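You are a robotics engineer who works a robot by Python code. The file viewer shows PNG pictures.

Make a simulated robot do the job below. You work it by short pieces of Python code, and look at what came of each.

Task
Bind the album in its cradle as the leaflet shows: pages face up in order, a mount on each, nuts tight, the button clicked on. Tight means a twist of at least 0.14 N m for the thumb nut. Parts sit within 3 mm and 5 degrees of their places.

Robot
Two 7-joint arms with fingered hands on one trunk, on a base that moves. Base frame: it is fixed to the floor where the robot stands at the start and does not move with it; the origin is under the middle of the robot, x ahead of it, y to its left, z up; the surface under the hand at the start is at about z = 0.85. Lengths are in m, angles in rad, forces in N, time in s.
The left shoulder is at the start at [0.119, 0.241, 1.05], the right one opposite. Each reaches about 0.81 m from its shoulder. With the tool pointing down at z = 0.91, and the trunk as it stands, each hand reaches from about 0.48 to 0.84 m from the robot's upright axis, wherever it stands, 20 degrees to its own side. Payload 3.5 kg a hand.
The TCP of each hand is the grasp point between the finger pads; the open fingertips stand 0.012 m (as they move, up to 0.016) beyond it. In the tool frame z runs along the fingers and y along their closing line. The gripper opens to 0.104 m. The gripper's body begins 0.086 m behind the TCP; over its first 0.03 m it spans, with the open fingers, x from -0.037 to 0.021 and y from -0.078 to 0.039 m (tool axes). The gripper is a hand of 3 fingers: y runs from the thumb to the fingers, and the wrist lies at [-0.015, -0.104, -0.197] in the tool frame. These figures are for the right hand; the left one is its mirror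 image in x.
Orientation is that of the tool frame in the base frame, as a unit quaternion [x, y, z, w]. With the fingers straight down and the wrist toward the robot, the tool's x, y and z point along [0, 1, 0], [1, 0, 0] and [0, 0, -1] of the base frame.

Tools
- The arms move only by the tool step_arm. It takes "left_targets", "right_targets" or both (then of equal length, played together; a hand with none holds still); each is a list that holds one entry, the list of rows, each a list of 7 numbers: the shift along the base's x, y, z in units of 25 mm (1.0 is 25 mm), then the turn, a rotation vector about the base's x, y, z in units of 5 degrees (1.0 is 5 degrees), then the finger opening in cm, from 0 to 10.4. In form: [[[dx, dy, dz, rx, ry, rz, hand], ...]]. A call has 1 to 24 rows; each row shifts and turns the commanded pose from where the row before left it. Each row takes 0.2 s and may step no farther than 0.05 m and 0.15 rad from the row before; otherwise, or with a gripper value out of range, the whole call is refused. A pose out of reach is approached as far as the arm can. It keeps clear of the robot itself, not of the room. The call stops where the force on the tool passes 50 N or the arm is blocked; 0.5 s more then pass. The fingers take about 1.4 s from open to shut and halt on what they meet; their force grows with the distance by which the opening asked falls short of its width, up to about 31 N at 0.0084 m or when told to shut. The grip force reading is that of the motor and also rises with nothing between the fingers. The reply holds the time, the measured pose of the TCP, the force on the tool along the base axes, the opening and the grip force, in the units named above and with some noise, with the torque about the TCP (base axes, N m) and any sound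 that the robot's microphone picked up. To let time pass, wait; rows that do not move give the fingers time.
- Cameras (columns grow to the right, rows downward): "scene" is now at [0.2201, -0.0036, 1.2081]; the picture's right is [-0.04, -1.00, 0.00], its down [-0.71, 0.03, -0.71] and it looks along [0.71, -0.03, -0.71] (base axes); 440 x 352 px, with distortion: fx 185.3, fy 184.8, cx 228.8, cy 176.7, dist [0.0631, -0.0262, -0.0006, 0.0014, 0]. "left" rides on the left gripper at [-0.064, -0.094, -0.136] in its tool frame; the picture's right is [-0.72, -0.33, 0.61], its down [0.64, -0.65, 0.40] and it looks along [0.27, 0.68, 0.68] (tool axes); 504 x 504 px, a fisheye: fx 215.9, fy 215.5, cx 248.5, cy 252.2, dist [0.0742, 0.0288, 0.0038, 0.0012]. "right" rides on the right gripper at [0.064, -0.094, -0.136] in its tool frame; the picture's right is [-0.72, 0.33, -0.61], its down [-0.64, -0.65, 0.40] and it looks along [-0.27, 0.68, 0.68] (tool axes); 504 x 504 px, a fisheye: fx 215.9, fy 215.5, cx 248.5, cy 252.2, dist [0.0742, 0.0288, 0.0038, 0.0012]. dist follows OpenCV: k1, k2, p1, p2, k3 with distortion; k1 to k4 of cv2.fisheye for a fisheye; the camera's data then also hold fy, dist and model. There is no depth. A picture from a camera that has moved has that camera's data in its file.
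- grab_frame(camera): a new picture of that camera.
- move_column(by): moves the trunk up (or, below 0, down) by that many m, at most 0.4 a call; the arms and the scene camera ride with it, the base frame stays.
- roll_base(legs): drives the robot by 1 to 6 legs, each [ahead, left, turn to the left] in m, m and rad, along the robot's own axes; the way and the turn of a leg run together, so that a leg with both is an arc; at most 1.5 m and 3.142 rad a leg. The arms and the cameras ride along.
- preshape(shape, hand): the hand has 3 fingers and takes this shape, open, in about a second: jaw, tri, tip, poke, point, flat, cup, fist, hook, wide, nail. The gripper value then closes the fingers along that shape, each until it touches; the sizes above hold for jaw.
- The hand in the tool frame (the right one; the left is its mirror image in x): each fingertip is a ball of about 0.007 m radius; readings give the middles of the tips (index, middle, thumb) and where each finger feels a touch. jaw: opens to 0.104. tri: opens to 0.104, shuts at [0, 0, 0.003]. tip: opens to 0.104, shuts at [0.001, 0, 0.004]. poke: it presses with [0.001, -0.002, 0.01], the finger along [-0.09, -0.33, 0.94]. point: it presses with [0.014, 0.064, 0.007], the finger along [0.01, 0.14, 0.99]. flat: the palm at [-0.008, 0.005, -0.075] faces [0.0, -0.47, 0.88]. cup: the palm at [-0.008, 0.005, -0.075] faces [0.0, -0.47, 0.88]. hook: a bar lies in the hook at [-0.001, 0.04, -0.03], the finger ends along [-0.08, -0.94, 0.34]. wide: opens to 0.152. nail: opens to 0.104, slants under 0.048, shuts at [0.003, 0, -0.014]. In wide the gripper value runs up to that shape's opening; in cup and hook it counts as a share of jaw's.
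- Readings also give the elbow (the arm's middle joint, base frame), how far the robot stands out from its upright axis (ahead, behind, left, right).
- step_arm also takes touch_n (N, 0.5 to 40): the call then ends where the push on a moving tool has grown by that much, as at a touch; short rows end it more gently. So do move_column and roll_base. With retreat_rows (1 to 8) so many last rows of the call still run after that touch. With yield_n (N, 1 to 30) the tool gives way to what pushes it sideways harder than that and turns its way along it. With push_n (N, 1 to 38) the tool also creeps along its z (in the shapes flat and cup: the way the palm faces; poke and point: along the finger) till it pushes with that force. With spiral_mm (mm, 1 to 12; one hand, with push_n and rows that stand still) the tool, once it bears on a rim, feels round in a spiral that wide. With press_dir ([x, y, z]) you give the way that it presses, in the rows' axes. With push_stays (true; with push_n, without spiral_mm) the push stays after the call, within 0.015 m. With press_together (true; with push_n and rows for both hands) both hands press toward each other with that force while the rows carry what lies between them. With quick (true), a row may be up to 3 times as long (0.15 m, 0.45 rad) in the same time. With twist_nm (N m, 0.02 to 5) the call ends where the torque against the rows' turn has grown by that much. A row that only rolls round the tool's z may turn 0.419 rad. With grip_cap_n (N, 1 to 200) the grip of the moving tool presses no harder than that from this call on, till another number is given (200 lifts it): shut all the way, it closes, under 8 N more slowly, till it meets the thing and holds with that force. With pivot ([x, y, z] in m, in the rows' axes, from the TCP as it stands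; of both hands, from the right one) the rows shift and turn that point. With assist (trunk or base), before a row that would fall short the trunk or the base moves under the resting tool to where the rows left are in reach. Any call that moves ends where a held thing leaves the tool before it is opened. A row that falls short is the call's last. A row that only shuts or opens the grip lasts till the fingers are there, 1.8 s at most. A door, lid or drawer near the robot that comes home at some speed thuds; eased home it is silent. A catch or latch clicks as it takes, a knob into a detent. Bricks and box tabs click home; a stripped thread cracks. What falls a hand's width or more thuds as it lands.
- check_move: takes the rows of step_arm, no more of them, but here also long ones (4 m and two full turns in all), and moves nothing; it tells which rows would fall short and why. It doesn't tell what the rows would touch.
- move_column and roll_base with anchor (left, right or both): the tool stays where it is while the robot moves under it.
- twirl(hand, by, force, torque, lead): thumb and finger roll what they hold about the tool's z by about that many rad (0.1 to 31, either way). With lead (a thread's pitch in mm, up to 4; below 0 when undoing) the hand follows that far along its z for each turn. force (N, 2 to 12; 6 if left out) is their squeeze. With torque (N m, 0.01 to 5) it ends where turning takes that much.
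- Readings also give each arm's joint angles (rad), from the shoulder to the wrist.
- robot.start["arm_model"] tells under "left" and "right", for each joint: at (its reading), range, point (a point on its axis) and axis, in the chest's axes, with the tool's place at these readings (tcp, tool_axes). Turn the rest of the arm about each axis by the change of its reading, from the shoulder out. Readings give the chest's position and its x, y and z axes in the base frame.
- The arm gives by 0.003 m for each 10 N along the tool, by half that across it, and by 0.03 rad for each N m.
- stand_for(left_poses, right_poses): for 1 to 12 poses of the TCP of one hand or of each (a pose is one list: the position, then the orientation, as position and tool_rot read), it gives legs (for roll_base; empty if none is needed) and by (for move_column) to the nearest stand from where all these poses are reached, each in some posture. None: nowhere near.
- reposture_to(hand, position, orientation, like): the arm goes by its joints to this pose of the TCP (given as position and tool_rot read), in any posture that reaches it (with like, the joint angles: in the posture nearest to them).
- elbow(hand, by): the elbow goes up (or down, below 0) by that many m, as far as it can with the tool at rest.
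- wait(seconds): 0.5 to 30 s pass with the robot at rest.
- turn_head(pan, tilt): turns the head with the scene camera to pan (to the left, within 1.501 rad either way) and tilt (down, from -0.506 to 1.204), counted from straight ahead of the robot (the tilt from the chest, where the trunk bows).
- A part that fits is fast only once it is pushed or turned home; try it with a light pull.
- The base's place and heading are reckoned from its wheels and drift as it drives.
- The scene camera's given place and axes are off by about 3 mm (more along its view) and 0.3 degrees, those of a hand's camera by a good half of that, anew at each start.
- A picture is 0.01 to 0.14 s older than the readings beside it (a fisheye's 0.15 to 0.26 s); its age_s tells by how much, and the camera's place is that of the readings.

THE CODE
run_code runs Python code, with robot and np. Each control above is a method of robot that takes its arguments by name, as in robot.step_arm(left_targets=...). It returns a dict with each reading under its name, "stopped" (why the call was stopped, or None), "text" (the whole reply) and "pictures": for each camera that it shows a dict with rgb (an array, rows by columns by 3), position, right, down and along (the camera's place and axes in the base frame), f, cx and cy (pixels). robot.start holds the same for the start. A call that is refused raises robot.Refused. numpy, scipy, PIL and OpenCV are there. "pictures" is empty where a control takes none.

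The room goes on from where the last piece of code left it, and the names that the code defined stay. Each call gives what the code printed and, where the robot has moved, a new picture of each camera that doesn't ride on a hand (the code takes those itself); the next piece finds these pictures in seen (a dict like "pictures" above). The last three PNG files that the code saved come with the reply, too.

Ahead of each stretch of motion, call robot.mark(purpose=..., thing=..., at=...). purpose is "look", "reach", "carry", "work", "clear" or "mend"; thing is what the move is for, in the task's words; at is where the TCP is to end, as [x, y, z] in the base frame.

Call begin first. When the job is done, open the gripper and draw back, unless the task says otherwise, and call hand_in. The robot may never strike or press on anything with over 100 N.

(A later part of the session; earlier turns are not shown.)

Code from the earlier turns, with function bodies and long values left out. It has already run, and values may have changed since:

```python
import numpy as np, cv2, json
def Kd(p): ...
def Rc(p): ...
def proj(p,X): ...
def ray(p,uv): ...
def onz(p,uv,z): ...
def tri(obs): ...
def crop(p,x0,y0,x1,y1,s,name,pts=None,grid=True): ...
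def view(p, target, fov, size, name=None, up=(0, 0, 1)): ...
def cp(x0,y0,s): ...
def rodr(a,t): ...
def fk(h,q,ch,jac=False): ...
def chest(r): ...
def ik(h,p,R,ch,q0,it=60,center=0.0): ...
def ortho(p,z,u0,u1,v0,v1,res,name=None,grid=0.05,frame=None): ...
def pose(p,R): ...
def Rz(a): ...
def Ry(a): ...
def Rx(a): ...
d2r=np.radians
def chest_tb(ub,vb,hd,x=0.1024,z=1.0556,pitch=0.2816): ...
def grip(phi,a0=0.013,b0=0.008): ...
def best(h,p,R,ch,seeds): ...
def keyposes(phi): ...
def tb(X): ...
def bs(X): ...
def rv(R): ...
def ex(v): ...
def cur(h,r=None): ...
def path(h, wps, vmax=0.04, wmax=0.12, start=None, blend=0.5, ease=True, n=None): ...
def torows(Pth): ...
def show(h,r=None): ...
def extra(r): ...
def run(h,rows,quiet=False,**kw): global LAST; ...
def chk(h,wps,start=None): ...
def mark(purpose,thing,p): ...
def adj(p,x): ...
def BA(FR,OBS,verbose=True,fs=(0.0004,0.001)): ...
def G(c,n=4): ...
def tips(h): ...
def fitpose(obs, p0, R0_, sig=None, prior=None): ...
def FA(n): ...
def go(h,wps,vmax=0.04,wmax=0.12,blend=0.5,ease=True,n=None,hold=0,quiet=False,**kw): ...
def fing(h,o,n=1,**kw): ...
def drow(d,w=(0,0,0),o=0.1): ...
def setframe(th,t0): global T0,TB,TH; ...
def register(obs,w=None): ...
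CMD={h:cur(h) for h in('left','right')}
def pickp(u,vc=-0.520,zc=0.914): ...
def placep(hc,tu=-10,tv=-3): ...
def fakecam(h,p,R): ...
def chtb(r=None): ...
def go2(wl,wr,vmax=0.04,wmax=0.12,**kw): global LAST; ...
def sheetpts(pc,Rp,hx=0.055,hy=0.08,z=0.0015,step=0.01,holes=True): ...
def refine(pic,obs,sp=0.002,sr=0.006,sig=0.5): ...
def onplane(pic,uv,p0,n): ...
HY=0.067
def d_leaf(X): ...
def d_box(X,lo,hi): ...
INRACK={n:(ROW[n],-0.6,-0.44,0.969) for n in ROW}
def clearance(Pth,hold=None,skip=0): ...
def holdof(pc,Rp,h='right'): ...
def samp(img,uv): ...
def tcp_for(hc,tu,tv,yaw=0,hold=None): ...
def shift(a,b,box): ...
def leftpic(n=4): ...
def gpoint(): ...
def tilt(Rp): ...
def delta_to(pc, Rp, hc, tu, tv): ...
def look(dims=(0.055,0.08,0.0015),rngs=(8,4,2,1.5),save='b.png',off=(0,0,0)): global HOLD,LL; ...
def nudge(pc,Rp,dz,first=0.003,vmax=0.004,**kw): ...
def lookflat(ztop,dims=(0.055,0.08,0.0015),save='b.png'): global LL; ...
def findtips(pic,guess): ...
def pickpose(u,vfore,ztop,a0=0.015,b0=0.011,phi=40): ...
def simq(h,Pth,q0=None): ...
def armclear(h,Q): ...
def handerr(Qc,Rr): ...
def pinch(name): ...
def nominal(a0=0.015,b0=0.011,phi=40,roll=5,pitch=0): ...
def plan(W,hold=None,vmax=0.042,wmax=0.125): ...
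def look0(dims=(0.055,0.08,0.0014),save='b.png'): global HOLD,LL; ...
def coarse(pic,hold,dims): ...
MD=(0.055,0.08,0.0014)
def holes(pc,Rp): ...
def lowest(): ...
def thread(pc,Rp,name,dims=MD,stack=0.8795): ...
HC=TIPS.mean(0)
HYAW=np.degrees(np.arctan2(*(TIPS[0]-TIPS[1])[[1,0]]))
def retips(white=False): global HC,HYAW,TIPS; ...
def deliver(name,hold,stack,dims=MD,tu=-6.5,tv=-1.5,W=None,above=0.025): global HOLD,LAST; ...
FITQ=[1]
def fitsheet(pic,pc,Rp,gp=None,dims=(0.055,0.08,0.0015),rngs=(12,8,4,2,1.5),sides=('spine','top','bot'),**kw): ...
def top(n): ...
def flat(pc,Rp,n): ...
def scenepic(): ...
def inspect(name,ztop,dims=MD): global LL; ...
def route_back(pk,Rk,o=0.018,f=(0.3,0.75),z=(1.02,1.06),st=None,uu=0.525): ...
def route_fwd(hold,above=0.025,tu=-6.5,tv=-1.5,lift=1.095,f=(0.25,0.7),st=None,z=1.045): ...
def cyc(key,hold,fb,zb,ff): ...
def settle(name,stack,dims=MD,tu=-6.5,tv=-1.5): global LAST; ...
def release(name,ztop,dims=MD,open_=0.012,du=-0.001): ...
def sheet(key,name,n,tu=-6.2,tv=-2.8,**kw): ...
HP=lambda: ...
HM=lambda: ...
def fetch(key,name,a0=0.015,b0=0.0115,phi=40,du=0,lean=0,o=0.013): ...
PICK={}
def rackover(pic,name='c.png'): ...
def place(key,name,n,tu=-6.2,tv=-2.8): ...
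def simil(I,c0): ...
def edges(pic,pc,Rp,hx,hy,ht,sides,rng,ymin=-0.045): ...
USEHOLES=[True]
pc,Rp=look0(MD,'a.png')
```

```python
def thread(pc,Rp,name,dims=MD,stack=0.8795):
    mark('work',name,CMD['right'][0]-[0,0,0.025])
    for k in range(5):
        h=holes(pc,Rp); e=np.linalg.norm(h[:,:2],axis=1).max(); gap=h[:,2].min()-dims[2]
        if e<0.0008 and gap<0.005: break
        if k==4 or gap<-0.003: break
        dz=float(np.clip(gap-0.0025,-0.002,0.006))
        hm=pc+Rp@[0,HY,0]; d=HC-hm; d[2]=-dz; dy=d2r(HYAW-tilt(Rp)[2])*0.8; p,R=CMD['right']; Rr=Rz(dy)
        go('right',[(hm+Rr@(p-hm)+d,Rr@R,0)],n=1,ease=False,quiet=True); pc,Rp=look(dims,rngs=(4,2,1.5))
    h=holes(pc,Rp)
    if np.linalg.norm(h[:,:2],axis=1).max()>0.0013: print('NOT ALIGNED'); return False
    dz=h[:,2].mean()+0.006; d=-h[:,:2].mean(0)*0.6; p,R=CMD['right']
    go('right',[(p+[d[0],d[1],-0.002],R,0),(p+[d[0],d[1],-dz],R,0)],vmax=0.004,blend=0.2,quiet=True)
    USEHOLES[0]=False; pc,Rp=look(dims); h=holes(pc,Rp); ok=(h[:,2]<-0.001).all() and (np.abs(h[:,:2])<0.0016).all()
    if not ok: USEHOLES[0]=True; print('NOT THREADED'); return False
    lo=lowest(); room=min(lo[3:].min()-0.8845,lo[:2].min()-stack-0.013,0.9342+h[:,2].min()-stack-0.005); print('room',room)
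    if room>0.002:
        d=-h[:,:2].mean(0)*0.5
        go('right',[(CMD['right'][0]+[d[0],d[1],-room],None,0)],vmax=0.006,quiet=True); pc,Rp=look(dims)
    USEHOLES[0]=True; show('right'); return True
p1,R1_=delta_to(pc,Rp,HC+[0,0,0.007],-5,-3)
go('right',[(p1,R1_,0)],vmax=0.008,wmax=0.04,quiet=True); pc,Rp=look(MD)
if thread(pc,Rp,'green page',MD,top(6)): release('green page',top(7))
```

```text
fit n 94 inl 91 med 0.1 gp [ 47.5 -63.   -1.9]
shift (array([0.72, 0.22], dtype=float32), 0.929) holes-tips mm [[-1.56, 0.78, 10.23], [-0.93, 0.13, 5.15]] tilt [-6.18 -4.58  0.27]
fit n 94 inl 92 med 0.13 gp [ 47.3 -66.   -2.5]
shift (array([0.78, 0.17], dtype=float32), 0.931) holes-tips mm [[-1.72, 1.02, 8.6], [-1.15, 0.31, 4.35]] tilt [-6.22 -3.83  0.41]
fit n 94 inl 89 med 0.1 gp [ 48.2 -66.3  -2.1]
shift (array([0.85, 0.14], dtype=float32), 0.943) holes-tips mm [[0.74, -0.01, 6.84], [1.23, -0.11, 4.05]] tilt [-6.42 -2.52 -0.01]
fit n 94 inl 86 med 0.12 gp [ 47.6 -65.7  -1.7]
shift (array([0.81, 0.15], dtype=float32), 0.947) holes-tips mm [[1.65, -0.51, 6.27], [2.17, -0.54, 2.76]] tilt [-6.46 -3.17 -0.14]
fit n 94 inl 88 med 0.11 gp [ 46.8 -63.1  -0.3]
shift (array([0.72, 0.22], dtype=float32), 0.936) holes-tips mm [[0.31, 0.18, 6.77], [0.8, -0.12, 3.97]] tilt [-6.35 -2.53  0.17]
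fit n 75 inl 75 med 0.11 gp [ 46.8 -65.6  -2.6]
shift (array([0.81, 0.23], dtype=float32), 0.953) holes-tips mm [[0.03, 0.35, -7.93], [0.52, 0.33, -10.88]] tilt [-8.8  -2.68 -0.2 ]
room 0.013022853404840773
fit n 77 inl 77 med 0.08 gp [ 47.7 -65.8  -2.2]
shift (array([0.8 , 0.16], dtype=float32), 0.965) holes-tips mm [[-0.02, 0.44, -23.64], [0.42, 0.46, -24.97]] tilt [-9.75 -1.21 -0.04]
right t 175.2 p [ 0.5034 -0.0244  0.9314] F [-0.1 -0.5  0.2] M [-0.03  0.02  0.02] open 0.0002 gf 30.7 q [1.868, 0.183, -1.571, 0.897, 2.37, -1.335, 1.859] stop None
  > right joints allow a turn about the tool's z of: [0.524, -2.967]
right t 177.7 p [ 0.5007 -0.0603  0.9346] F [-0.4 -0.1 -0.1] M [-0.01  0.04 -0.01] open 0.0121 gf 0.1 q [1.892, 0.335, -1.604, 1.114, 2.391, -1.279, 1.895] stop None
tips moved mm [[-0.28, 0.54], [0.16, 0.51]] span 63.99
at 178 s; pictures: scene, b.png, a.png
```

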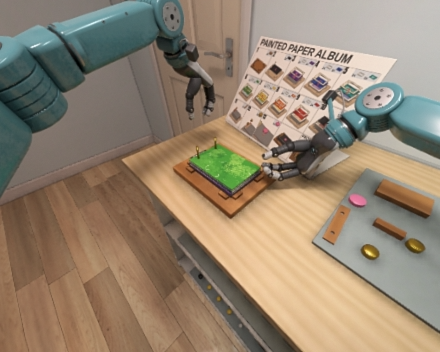

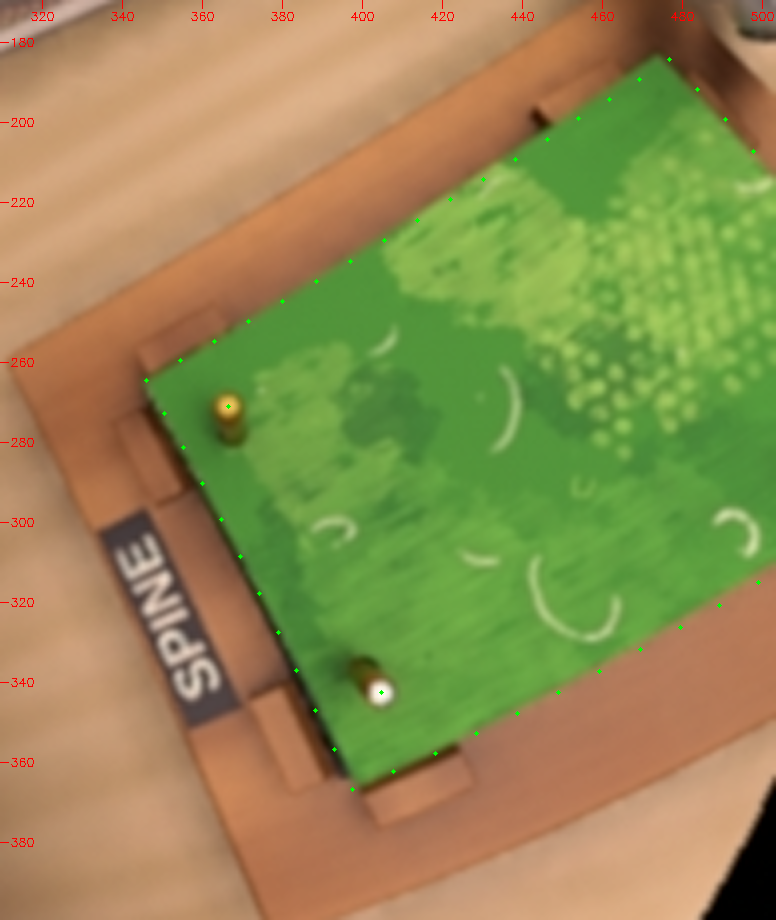

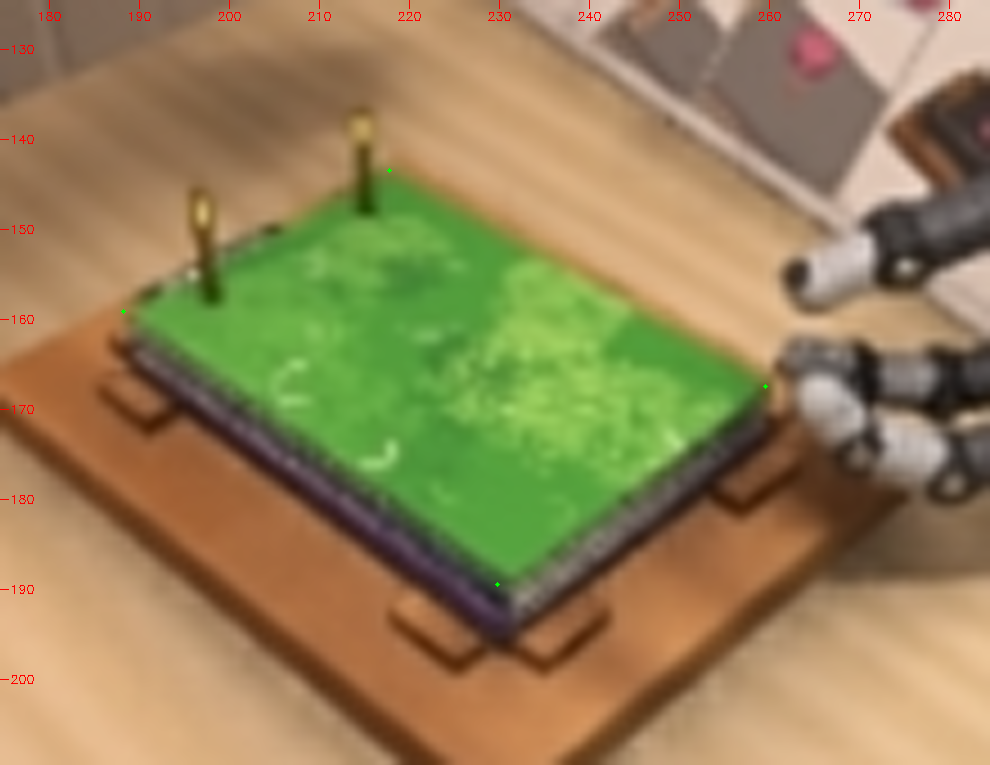

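```python
def thread(pc,Rp,name,dims=MD,stack=0.8795):
    mark('work',name,CMD['right'][0]-[0,0,0.025])
    for k in range(5):
        h=holes(pc,Rp); e=np.linalg.norm(h[:,:2],axis=1).max(); gap=h[:,2].min()-dims[2]
        if e<0.0011 and gap<0.0055: break
        if k==4 or gap<-0.003: break
        dz=float(np.clip(gap-0.0025,-0.001,0.006))
        hm=pc+Rp@[0,HY,0]; d=(HC-hm)*0.8; d[2]=-dz; dy=d2r(HYAW-tilt(Rp)[2])*0.7; p,R=CMD['right']; Rr=Rz(dy)
        go('right',[(hm+Rr@(p-hm)+d,Rr@R,0)],n=1,ease=False,quiet=True); pc,Rp=look(dims,rngs=(4,2,1.5))
    h=holes(pc,Rp)
    if np.linalg.norm(h[:,:2],axis=1).max()>0.0014: print('NOT ALIGNED'); return False
    dz=h[:,2].mean()+0.0055; d=-h[:,:2].mean(0)*0.6; p,R=CMD['right']
    go('right',[(p+[d[0],d[1],-0.002],R,0),(p+[d[0],d[1],-dz],R,0)],vmax=0.004,blend=0.2,quiet=True)
    USEHOLES[0]=False; pc,Rp=look(dims); h=holes(pc,Rp); ok=(h[:,2]<-0.001).all() and (np.abs(h[:,:2])<0.0016).all()
    if not ok: USEHOLES[0]=True; print('NOT THREADED'); return False
    lo=lowest(); room=min(lo[3:].min()-0.8845,lo[:2].min()-stack-0.013,0.9342+h[:,2].min()-stack-0.005); print('room',room)
    if room>0.002:
        d=-h[:,:2].mean(0)*0.5
        go('right',[(CMD['right'][0]+[d[0],d[1],-room],None,0)],vmax=0.006,quiet=True); pc,Rp=look(dims)
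    USEHOLES[0]=True; show('right'); return True
if fetch('m3','mount'): place('m3','mount',8)
```

```text
19 rows {'hand-leaf': (0.049, 1), 'hand-rack': (-0.004, 19), 'hand-table': (0.013, 1)} 
 arm {'leaf': (0.088, 0), 'rack': (0.09, 0), 'table': (0.109, 19)}
every row is in reach
right fingertips at the last pose, as now bent (base frame): [[0.77, -0.606, 0.96], [0.773, -0.619, 0.949], [0.743, -0.617, 0.956]]
  > right joints allow a turn about the tool's z of: [1.571, -1.047]
right t 182.5 p [ 0.5962 -0.7751  0.9589] F [-0.3  1.1 -0.3] M [-0.   -0.01  0.04] open 0.0106 gf 0.0 q [2.587, 2.105, -1.564, 1.438, 1.806, -1.552, 0.133] stop None
err [-2.1514  1.8725 -0.9812] elbow [ 0.2694 -0.8118  0.9636]
pinch 0 [[0.0056, 0.0005, 0.0035], [-0.01, 0.002, 0.0031], [0.0002, -0.0006, 0.0021]] 31.1 0.0 183.8
24 rows {'hand-leaf': (0.052, 24), 'hand-rack': (0.024, 1), 'hand-table': (0.046, 24), 'sheet-leaf': (0.141, 16), 'sheet-rack': (0.029, 9), 'sheet-table': (-0.012, 1)} 
 arm {'leaf': (0.108, 24), 'rack': (0.117, 23), 'table': (0.112, 0)}
every row is in reach
right fingertips at the last pose, as now bent (base frame): [[0.488, 0.1, 0.97], [0.481, 0.086, 0.97], [0.485, 0.095, 0.982]]
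  > right_touch: [[0.0054, 0.0008, 0.0051], [-0.0105, 0.0017, 0.0034], [0.0008, -0.0003, 0.0029]]
  > right joints allow a turn about the tool's z of: [0.175, -2.967]
right t 189.1 p [ 0.4999 -0.0218  0.975 ] F [-0.3 -0.9 -0.8] M [ 0.   -0.04 -0.01] open 0.0 gf 31.1 q [1.929, 0.127, -1.464, 0.831, 2.257, -1.47, 1.93] stop None
elbow [ 0.5007 -0.3911  1.0789]
coarse [145, 145, 145, 141, 140, 140]
fit n 91 inl 89 med 0.09 gp [ 45.3 -63.5  -0. ]
shift (array([0.86, 0.1 ], dtype=float32), 0.892) holes-tips mm [[-0.49, 1.58, 32.36], [-0.43, 1.86, 29.43]] tilt [-3.29 -2.62 -0.18] hold [ 0.0186 -0.0083  0.0773] [ 6.1132 -0.6707 -0.8411]
{'leaf': (0.09, 5), 'rack': (0.102, 5), 'table': (0.2, 5)} (0.034, 5)
fit n 94 inl 85 med 0.08 gp [ 44.5 -64.4  -3.4]
shift (array([0.79, 0.18], dtype=float32), 0.918) holes-tips mm [[-0.21, 1.43, 11.56], [-0.11, 1.41, 7.76]] tilt [-5.5  -3.41 -0.1 ]
fit n 93 inl 90 med 0.06 gp [ 43.9 -64.9   0. ]
shift (array([0.76, 0.21], dtype=float32), 0.935) holes-tips mm [[-0.99, 0.45, 4.85], [-0.89, -0.1, 1.24]] tilt [-5.58 -3.25  0.39]
fit n 75 inl 75 med 0.05 gp [ 45.2 -65.   -1.2]
shift (array([0.76, 0.23], dtype=float32), 0.948) holes-tips mm [[-0.58, 0.09, -2.54], [-0.5, -0.51, -5.86]] tilt [-5.63 -2.99  0.46]
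room 0.015971401371782226
fit n 77 inl 77 med 0.05 gp [ 46.1 -64.   -1.7]
shift (array([0.79, 0.03], dtype=float32), 0.96) holes-tips mm [[-0.77, 0.39, -17.29], [-0.61, -0.2, -21.86]] tilt [-4.64 -4.11  0.41]
right t 193.2 p [ 0.5019 -0.0232  0.9273] F [ 0.1  0.7 -0.5] M [-0.05  0.01  0.  ] open 0.0 gf 30.9 q [1.876, 0.105, -1.529, 0.792, 2.253, -1.452, 1.878] stop None
  > right joints allow a turn about the tool's z of: [0.349, -2.967]
right t 196.2 p [ 0.499  -0.0605  0.9293] F [ 0.6  0.2 -0.2] M [-0.01  0.02  0.01] open 0.0147 gf 0.1 q [1.871, 0.274, -1.517, 1.045, 2.239, -1.407, 1.951] stop None
tips moved mm [[0.3, -0.16], [-0.2, -0.24]] span 64.49
at 196 s; pictures: scene, c.png, b.png, a.png
```

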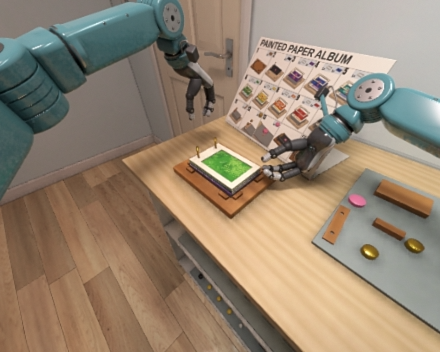

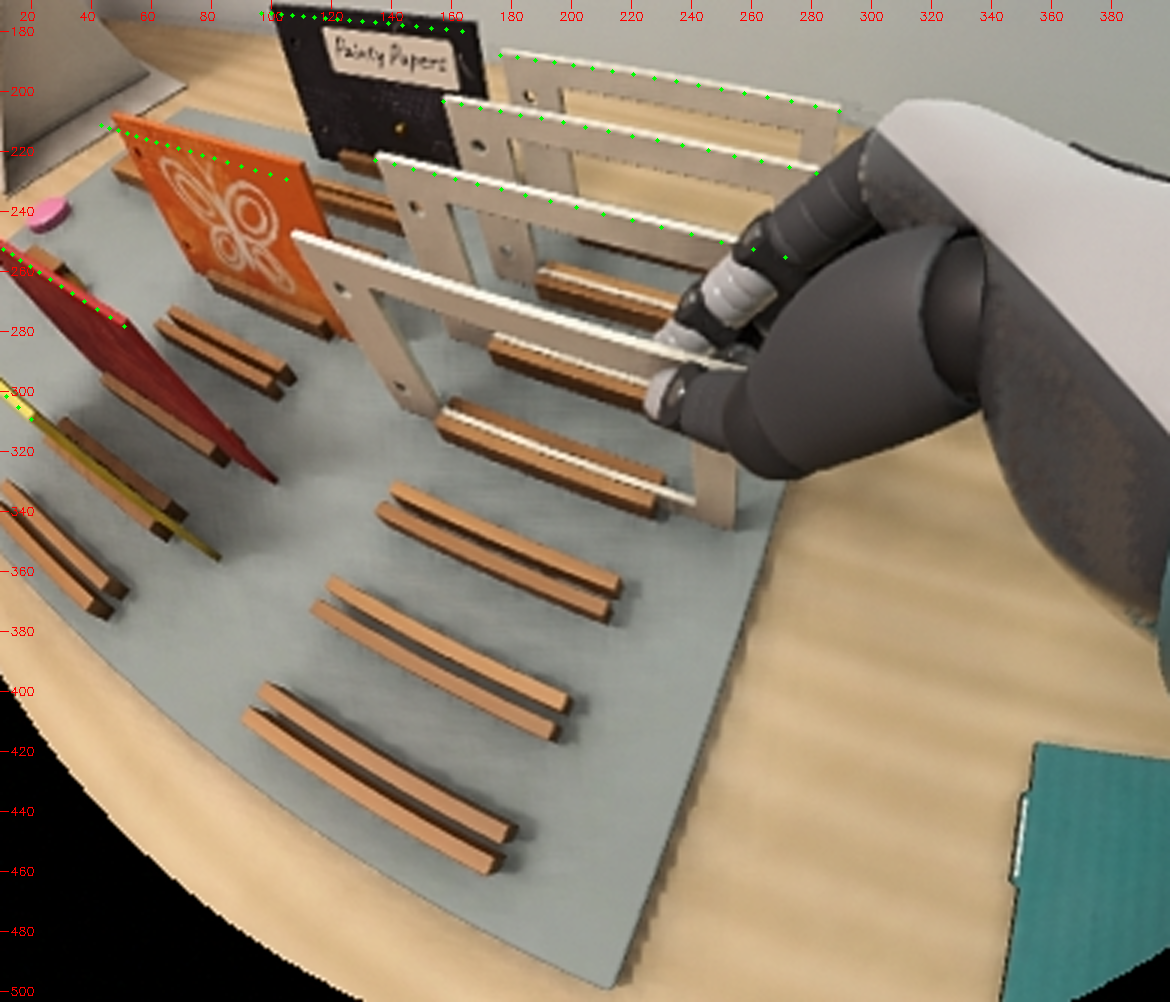

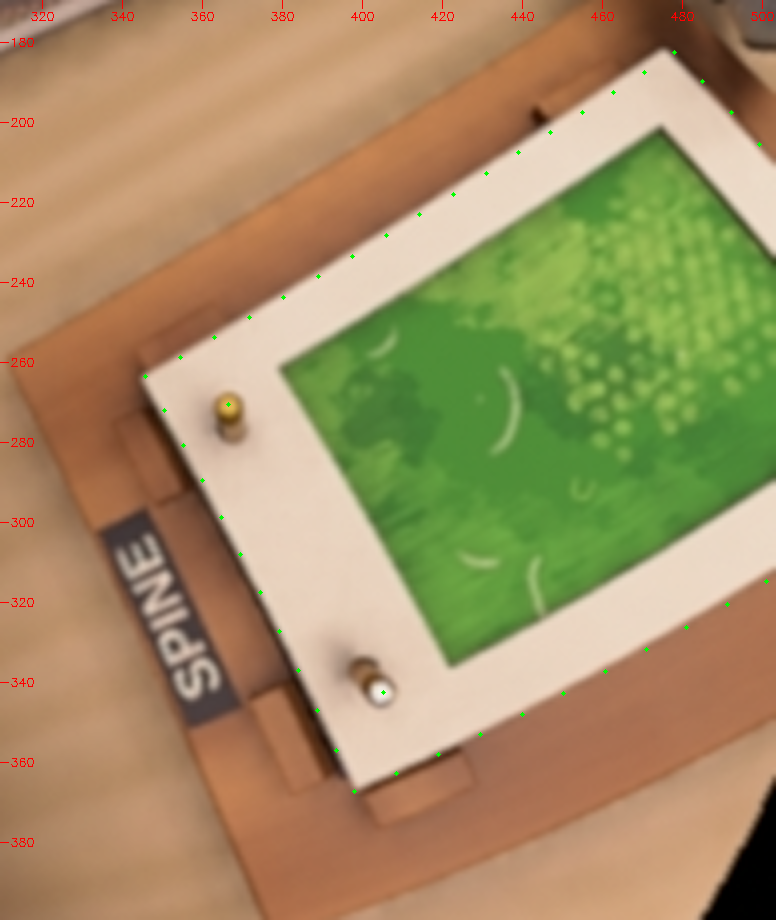

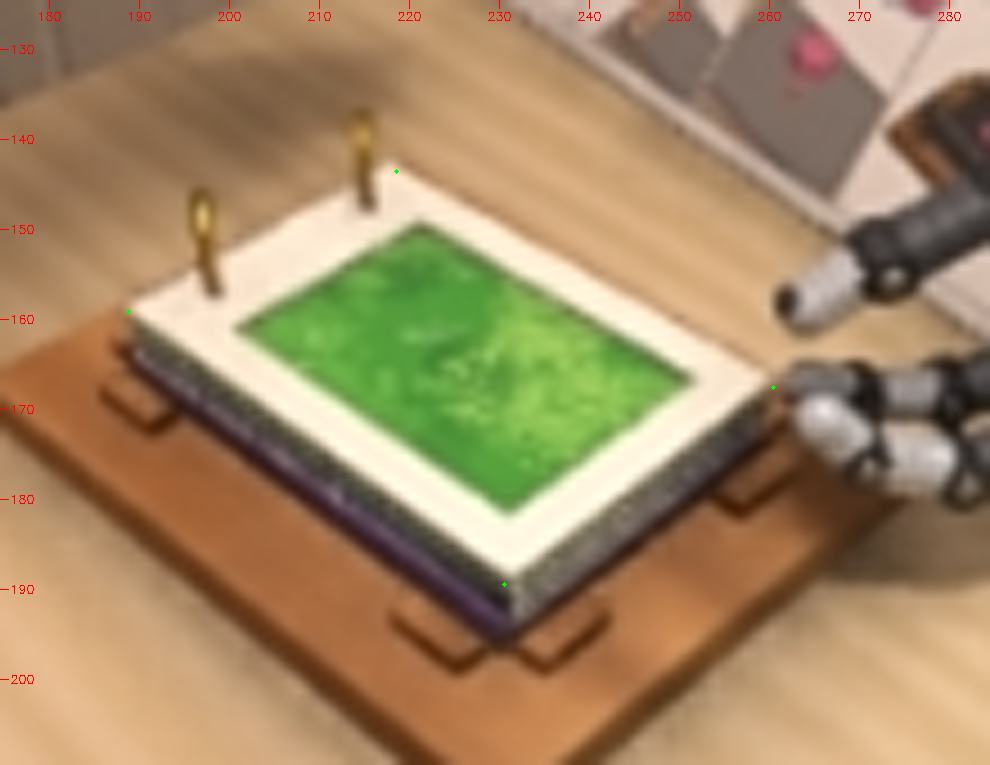

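```python
import inspect as _insp
print(INRACK)
print(cur('right'))
```

```text
{'black': (0.7392, -0.601, -0.438, 0.974), 'orange': (0.6196, -0.6, -0.44, 0.969), 'red': (0.5396, -0.6, -0.44, 0.969), 'yellow': (0.4996, -0.6, -0.44, 0.969), 'm4': (0.641, -0.79, -0.63, 0.969), 'm5': (0.6851, -0.79, -0.63, 0.969), 'm6': (0.7292000000000001, -0.79, -0.63, 0.969)}
(array([ 0.499 , -0.0605,  0.9293]), array([[ 0.644 ,  0.1197, -0.7556],
       [ 0.7624, -0.1824,  0.6208],
       [-0.0635, -0.9759, -0.2087]]))
at 196 s; pictures: none, as the robot has not moved
```

```python
if fetch('yellow','yellow page',a0=0.014,b0=0.011): place('yellow','yellow page',9)
```

```text
16 rows {'hand-leaf': (0.05, 1), 'hand-rack': (-0.004, 16), 'hand-table': (0.013, 1)} 
 arm {'leaf': (0.091, 0), 'rack': (0.09, 0), 'table': (0.116, 15)}
every row is in reach
right fingertips at the last pose, as now bent (base frame): [[0.631, -0.444, 0.961], [0.634, -0.456, 0.95], [0.605, -0.455, 0.958]]
  > right joints allow a turn about the tool's z of: [2.269, -2.793]
right t 200.3 p [ 0.5002 -0.5875  0.9595] F [-0.4 -0.4  0.5] M [-0.01 -0.01  0.  ] open 0.0119 gf 0.1 q [2.538, 2.402, -1.56, 2.386, 1.758, -1.37, 0.761] stop None
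err [-0.8761  0.4121 -0.8812] elbow [ 0.1915 -0.7965  0.9223]
pinch 0 [[0.0056, 0.0011, 0.004], [-0.0116, 0.0012, 0.0031], [0.0009, -0.0019, 0.0023]] 30.8 0.0 201.5
21 rows {'hand-leaf': (0.043, 21), 'hand-rack': (0.02, 1), 'hand-table': (0.043, 21), 'sheet-leaf': (0.144, 15), 'sheet-rack': (0.035, 4), 'sheet-table': (-0.014, 1)} 
 arm {'leaf': (0.099, 21), 'rack': (0.117, 19), 'table': (0.111, 1)}
every row is in reach
right fingertips at the last pose, as now bent (base frame): [[0.487, 0.104, 0.97], [0.48, 0.087, 0.969], [0.485, 0.098, 0.981]]
  > right_touch: [[0.0058, 0.0005, 0.0026], [-0.0086, 0.001, 0.003], [-0.0003, -0.0016, 0.0028]]
  > right joints allow a turn about the tool's z of: [0.175, -2.793]
right t 206.1 p [ 0.5025 -0.0199  0.9752] F [0.8 1.  0.4] M [-0.02 -0.01  0.  ] open 0.0 gf 30.2 q [1.906, 0.131, -1.452, 0.819, 2.278, -1.452, 1.913] stop None
elbow [ 0.4998 -0.3921  1.071 ]
coarse [60, 58, 56, 55, 55, 54]
fit n 92 inl 86 med 0.09 gp [ 46.3 -64.4  -0.5]
shift (array([ 0.31, -0.68], dtype=float32), 0.672) holes-tips mm [[2.98, 4.92, 36.29], [3.57, 6.38, 32.77]] tilt [-1.84 -3.15 -1.13] hold [ 0.0192 -0.0065  0.0787] [ 3.9273 -0.2385 -2.1442]
{'leaf': (0.079, 5), 'rack': (0.113, 5), 'table': (0.2, 5)} (0.024, 5)
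fit n 94 inl 86 med 0.08 gp [ 45.8 -65.4  -2.5]
shift (array([0.75, 0.21], dtype=float32), 0.915) holes-tips mm [[0.21, 1.95, 8.24], [0.83, 1.97, 4.11]] tilt [-6.28 -3.72 -0.15]
fit n 93 inl 90 med 0.08 gp [ 45.5 -65.1  -2.2]
shift (array([0.73, 0.24], dtype=float32), 0.928) holes-tips mm [[0.89, 0.27, 7.38], [1.52, 0.24, 3.14]] tilt [-6.21 -3.82 -0.11]
fit n 91 inl 87 med 0.08 gp [ 45.2 -66.5  -0.1]
shift (array([0.79, 0.18], dtype=float32), 0.944) holes-tips mm [[-1.74, -0.4, 5.3], [-1.19, -1.43, 2.83]] tilt [-6.98 -2.23  0.93]
fit n 92 inl 85 med 0.08 gp [ 46.1 -64.8  -1.6]
shift (array([0.78, 0.16], dtype=float32), 0.955) holes-tips mm [[-4.68, -2.13, 3.32], [-4.15, -4.03, 3.05]] tilt [-8.76 -0.25  1.94]
fit n 90 inl 88 med 0.08 gp [ 47.5 -65.6  -2.2]
shift (array([0.87, 0.06], dtype=float32), 0.941) holes-tips mm [[-0.48, 0.14, 3.47], [0.01, 0.07, 3.05]] tilt [-9.17 -0.38  0.28]
fit n 75 inl 75 med 0.05 gp [ 46.8 -65.4  -2.1]
shift (array([0.84, 0.15], dtype=float32), 0.945) holes-tips mm [[-1.26, 0.43, -5.5], [-0.77, 0.05, -5.84]] tilt [-9.38 -0.31  0.57]
room 0.017030570719007612
fit n 77 inl 77 med 0.05 gp [ 45.9 -65.1  -2.6]
shift (array([0.78, 0.22], dtype=float32), 0.959) holes-tips mm [[0.27, 0.14, -22.66], [0.76, 0.12, -22.47]] tilt [-9.49  0.17  0.32]
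right t 212.4 p [ 0.5027 -0.0237  0.9311] F [-0.3  0.7 -1.8] M [-0.02 -0.01  0.01] open 0.0 gf 31.0 q [1.878, 0.108, -1.524, 0.782, 2.283, -1.461, 1.894] stop None
  > right joints allow a turn about the tool's z of: [0.349, -3.142]
right t 215.4 p [ 0.502  -0.0597  0.9341] F [-0.4  0.4  0. ] M [-0.01 -0.01  0.  ] open 0.011 gf 0.0 q [1.871, 0.274, -1.511, 1.031, 2.271, -1.415, 1.963] stop None
tips moved mm [[-0.7, 0.3], [0.23, 0.14]] span 63.55
at 215 s; pictures: scene, c.png, b.png, a.png
```

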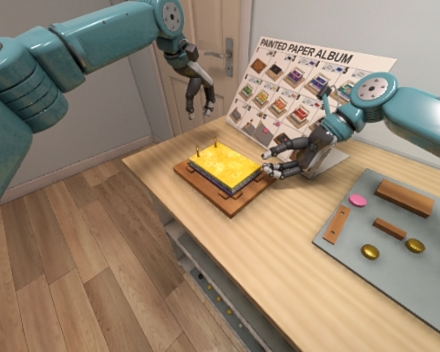

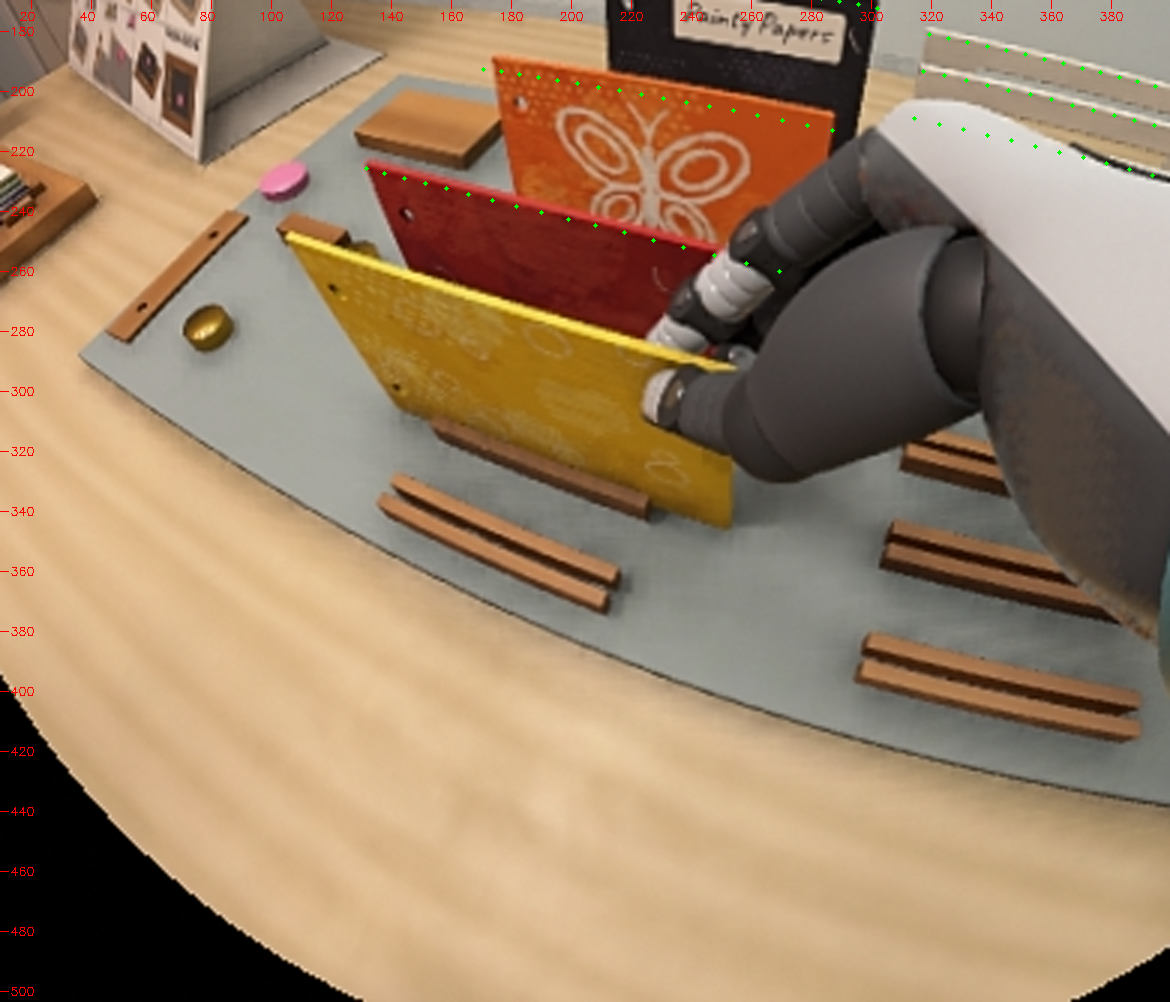

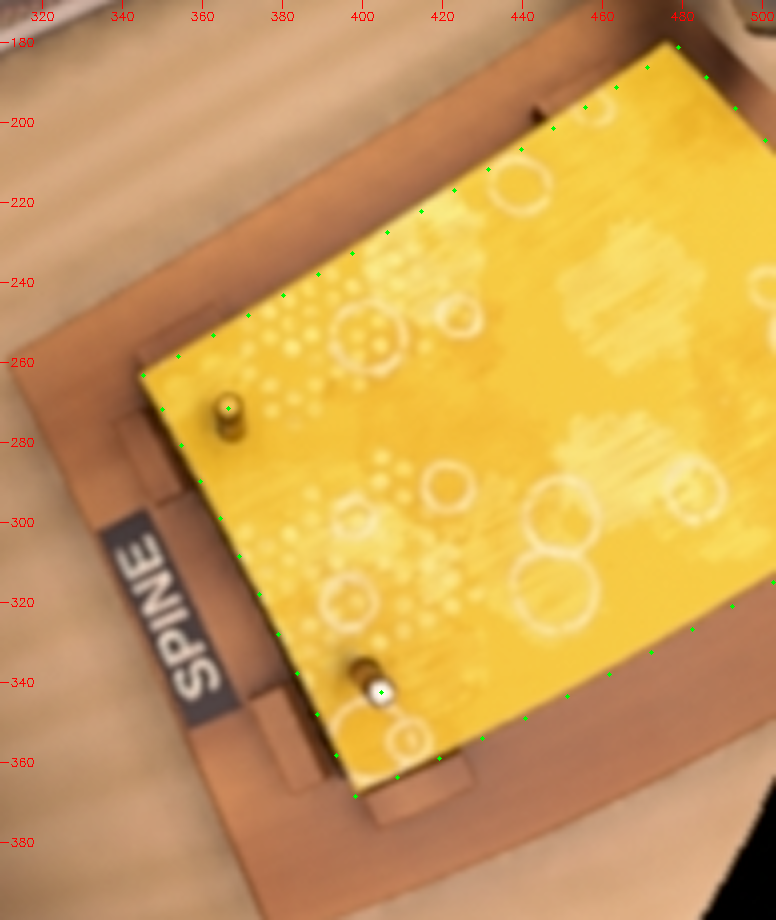

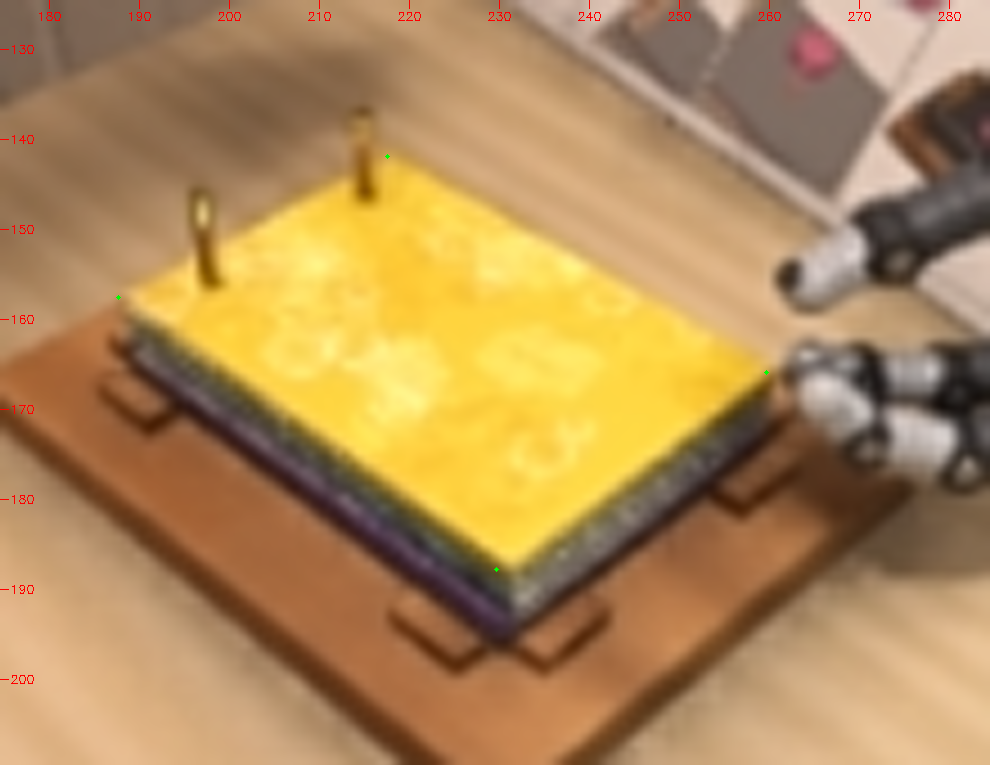

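```python
if fetch('m4','mount'): place('m4','mount',10)
```

```text
20 rows {'hand-leaf': (0.048, 1), 'hand-rack': (-0.004, 20), 'hand-table': (0.016, 1)} 
 arm {'leaf': (0.086, 0), 'rack': (0.089, 0), 'table': (0.149, 20)}
every row is in reach
right fingertips at the last pose, as now bent (base frame): [[0.812, -0.596, 0.961], [0.814, -0.608, 0.95], [0.784, -0.607, 0.957]]
  > right joints allow a turn about the tool's z of: [1.571, -0.873]
right t 220.2 p [ 0.6412 -0.7757  0.9617] F [-0.2  0.6 -0.2] M [ 0.   -0.03  0.01] open 0.0098 gf 0.1 q [2.438, 1.965, -1.595, 1.265, 1.918, -1.424, 0.058] stop None
err [-1.2534  1.2372  1.8188] elbow [ 0.2976 -0.8174  0.9972]
pinch 0 [[0.0076, 0.0025, 0.004], [-0.0114, 0.0017, 0.0044], [0.0011, -0.0011, 0.0033]] 30.9 0.0002 221.1
24 rows {'hand-leaf': (0.052, 24), 'hand-rack': (0.024, 1), 'hand-table': (0.046, 24), 'sheet-leaf': (0.138, 16), 'sheet-rack': (0.016, 4), 'sheet-table': (-0.012, 1)} 
 arm {'leaf': (0.107, 24), 'rack': (0.12, 22), 'table': (0.149, 0)}
every row is in reach
right fingertips at the last pose, as now bent (base frame): [[0.489, 0.103, 0.967], [0.48, 0.086, 0.967], [0.484, 0.096, 0.979]]
  > right_touch: [[0.0054, 0.0022, 0.0033], [-0.0097, 0.0011, 0.0033], [0.0005, -0.0013, 0.0027]]
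  > right joints allow a turn about the tool's z of: [0.175, -2.967]
right t 226.4 p [ 0.5015 -0.0224  0.9752] F [ 0.7 -0.1 -0.8] M [-0.   -0.01 -0.02] open 0.0002 gf 30.9 q [1.916, 0.122, -1.438, 0.817, 2.225, -1.484, 1.93] stop None
elbow [ 0.4937 -0.3885  1.0726]
coarse [145, 144, 143, 138, 138, 137]
fit n 92 inl 90 med 0.1 gp [ 46.  -63.5  -1.8]
shift (array([ 0.98, -0.  ], dtype=float32), 0.921) holes-tips mm [[-0.17, 0.01, 24.89], [-0.23, -0.61, 17.85]] tilt [-7.04 -6.37  0.2 ] hold [ 0.0178 -0.0036  0.0783] [ 1.2757 -0.9789 -0.3578]
{'leaf': (0.073, 5), 'rack': (0.098, 5), 'table': (0.192, 5)} (0.018, 5)
fit n 91 inl 90 med 0.07 gp [ 46.5 -65.1   0.2]
shift (array([0.9 , 0.16], dtype=float32), 0.94) holes-tips mm [[-1.97, -0.39, 4.93], [-2.38, -1.13, 2.86]] tilt [-6.25 -1.86  0.89]
fit n 94 inl 89 med 0.07 gp [ 48.2 -63.5  -1.1]
shift (array([0.84, 0.16], dtype=float32), 0.936) holes-tips mm [[-0.78, -0.15, 5.47], [-1.14, -0.47, 2.28]] tilt [-6.52 -2.87  0.39]
fit n 94 inl 87 med 0.08 gp [ 47.6 -64.4  -0.2]
shift (array([0.72, 0.18], dtype=float32), 0.924) holes-tips mm [[0.19, 0.59, 6.18], [-0.13, 0.25, 2.2]] tilt [-6.53 -3.59  0.32]
fit n 75 inl 75 med 0.04 gp [ 47.1 -64.1  -1.2]
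shift (array([0.76, 0.18], dtype=float32), 0.936) holes-tips mm [[0.88, 0.74, -0.94], [0.56, 0.19, -4.85]] tilt [-6.11 -3.52  0.54]
NOT THREADED
at 230 s; pictures: scene, c.png, a.png, b.png
```

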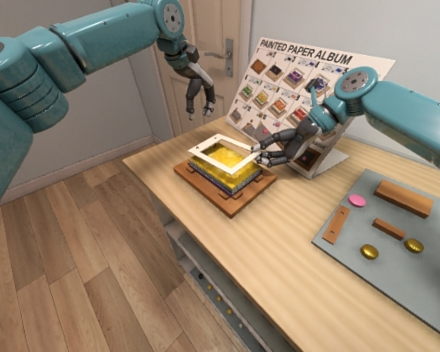

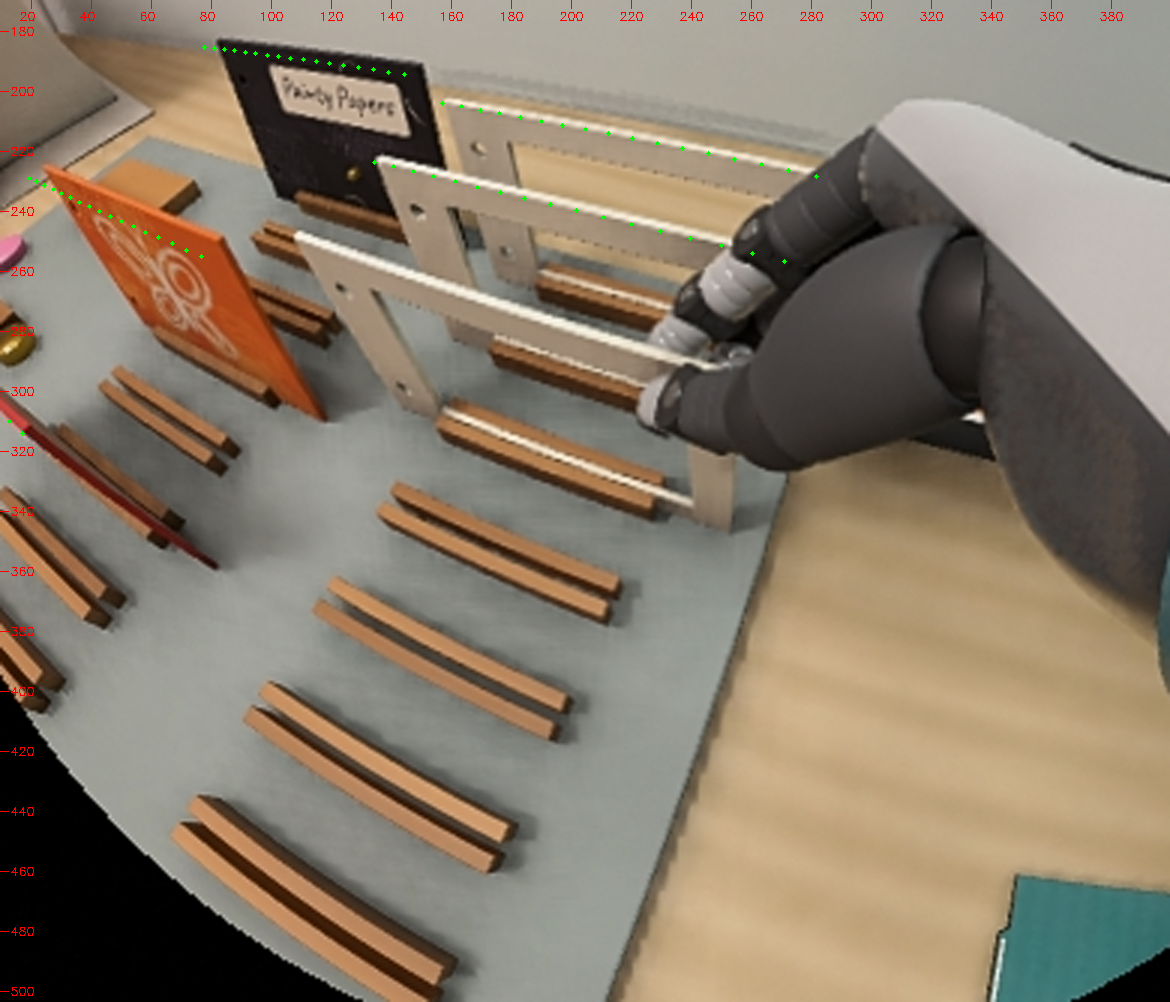

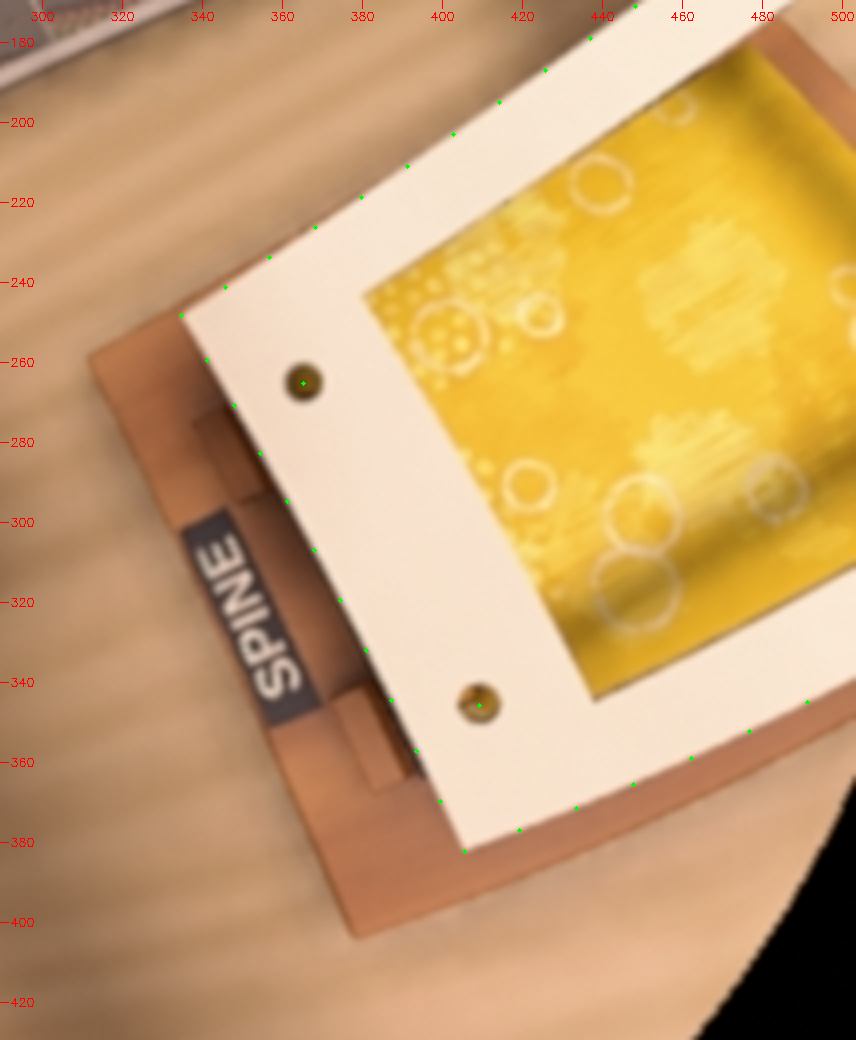

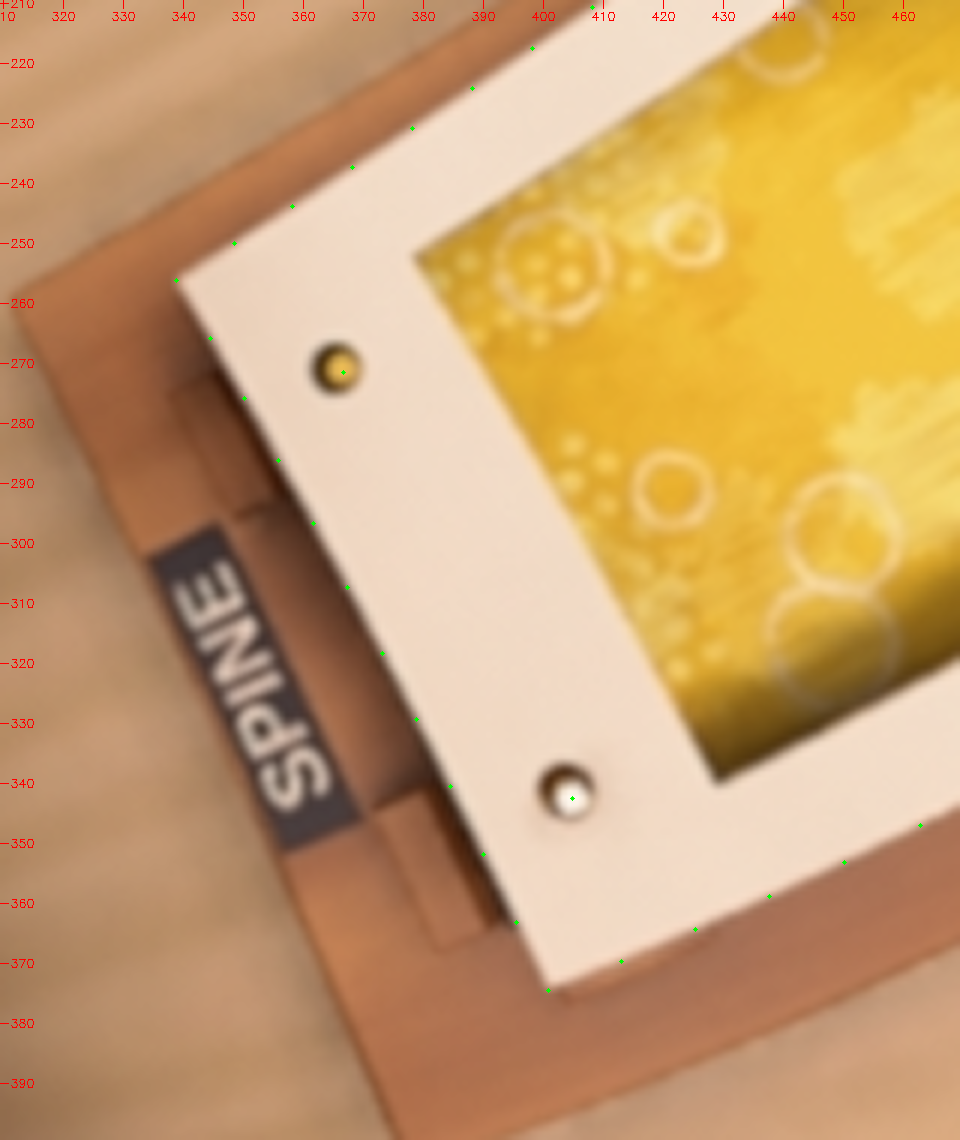

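```python
def finish(name,n,dims=MD,stack=None,ztop=None,rel=True):
    stack=top(n-1) if stack is None else stack
    USEHOLES[0]=False; pc,Rp=look(dims); h=holes(pc,Rp)
    lo=lowest(); room=min(lo[3:].min()-0.8845,lo[:2].min()-stack-0.013,0.9342+h[:,2].min()-stack-0.005); print('room',room,lo)
    d=-h[:,:2].mean(0)*0.5
    mark('work',name,CMD['right'][0]+[d[0],d[1],-room])
    go('right',[(CMD['right'][0]+[d[0],d[1],-room],None,0)],vmax=0.005,quiet=True); pc,Rp=look(dims); h=holes(pc,Rp)
    USEHOLES[0]=True; show('right')
    if (h[:,2]<-0.003).all() and (np.abs(h[:,:2])<0.002).all():
        if rel: release(name,top(n) if ztop is None else ztop,dims)
        return True
    print('NOT DOWN'); return False
finish('mount',10)
```

```text
fit n 75 inl 75 med 0.04 gp [ 47.2 -64.1  -1.2]
shift (array([0.76, 0.18], dtype=float32), 0.935) holes-tips mm [[0.87, 0.74, -0.84], [0.55, 0.18, -4.83]] tilt [-6.07 -3.59  0.54]
room 0.012940271145864614 [0.9294 0.9303 0.9457 0.9009 0.902 ]
fit n 77 inl 77 med 0.06 gp [ 45.6 -64.   -1.4]
shift (array([0.76, 0.2 ], dtype=float32), 0.949) holes-tips mm [[0.86, 0.5, -14.99], [0.49, 0.14, -18.12]] tilt [-6.39 -2.82  0.43]
right t 231.0 p [ 0.5026 -0.0226  0.9333] F [ 0.4 -0.4  1.1] M [-0.   -0.01  0.  ] open 0.0002 gf 30.8 q [1.836, 0.127, -1.47, 0.805, 2.26, -1.436, 1.866] stop None
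  > right joints allow a turn about the tool's z of: [0.349, -2.967]
right t 234.0 p [ 0.5014 -0.0589  0.9359] F [-0.   0.3  0.2] M [-0.04 -0.02 -0.01] open 0.0131 gf 0.1 q [1.822, 0.29, -1.456, 1.044, 2.251, -1.395, 1.936] stop None
tips moved mm [[0.54, 0.08], [-0.17, 0.17]] span 64.26
at 234 s; pictures: scene, b.png, a.png
```

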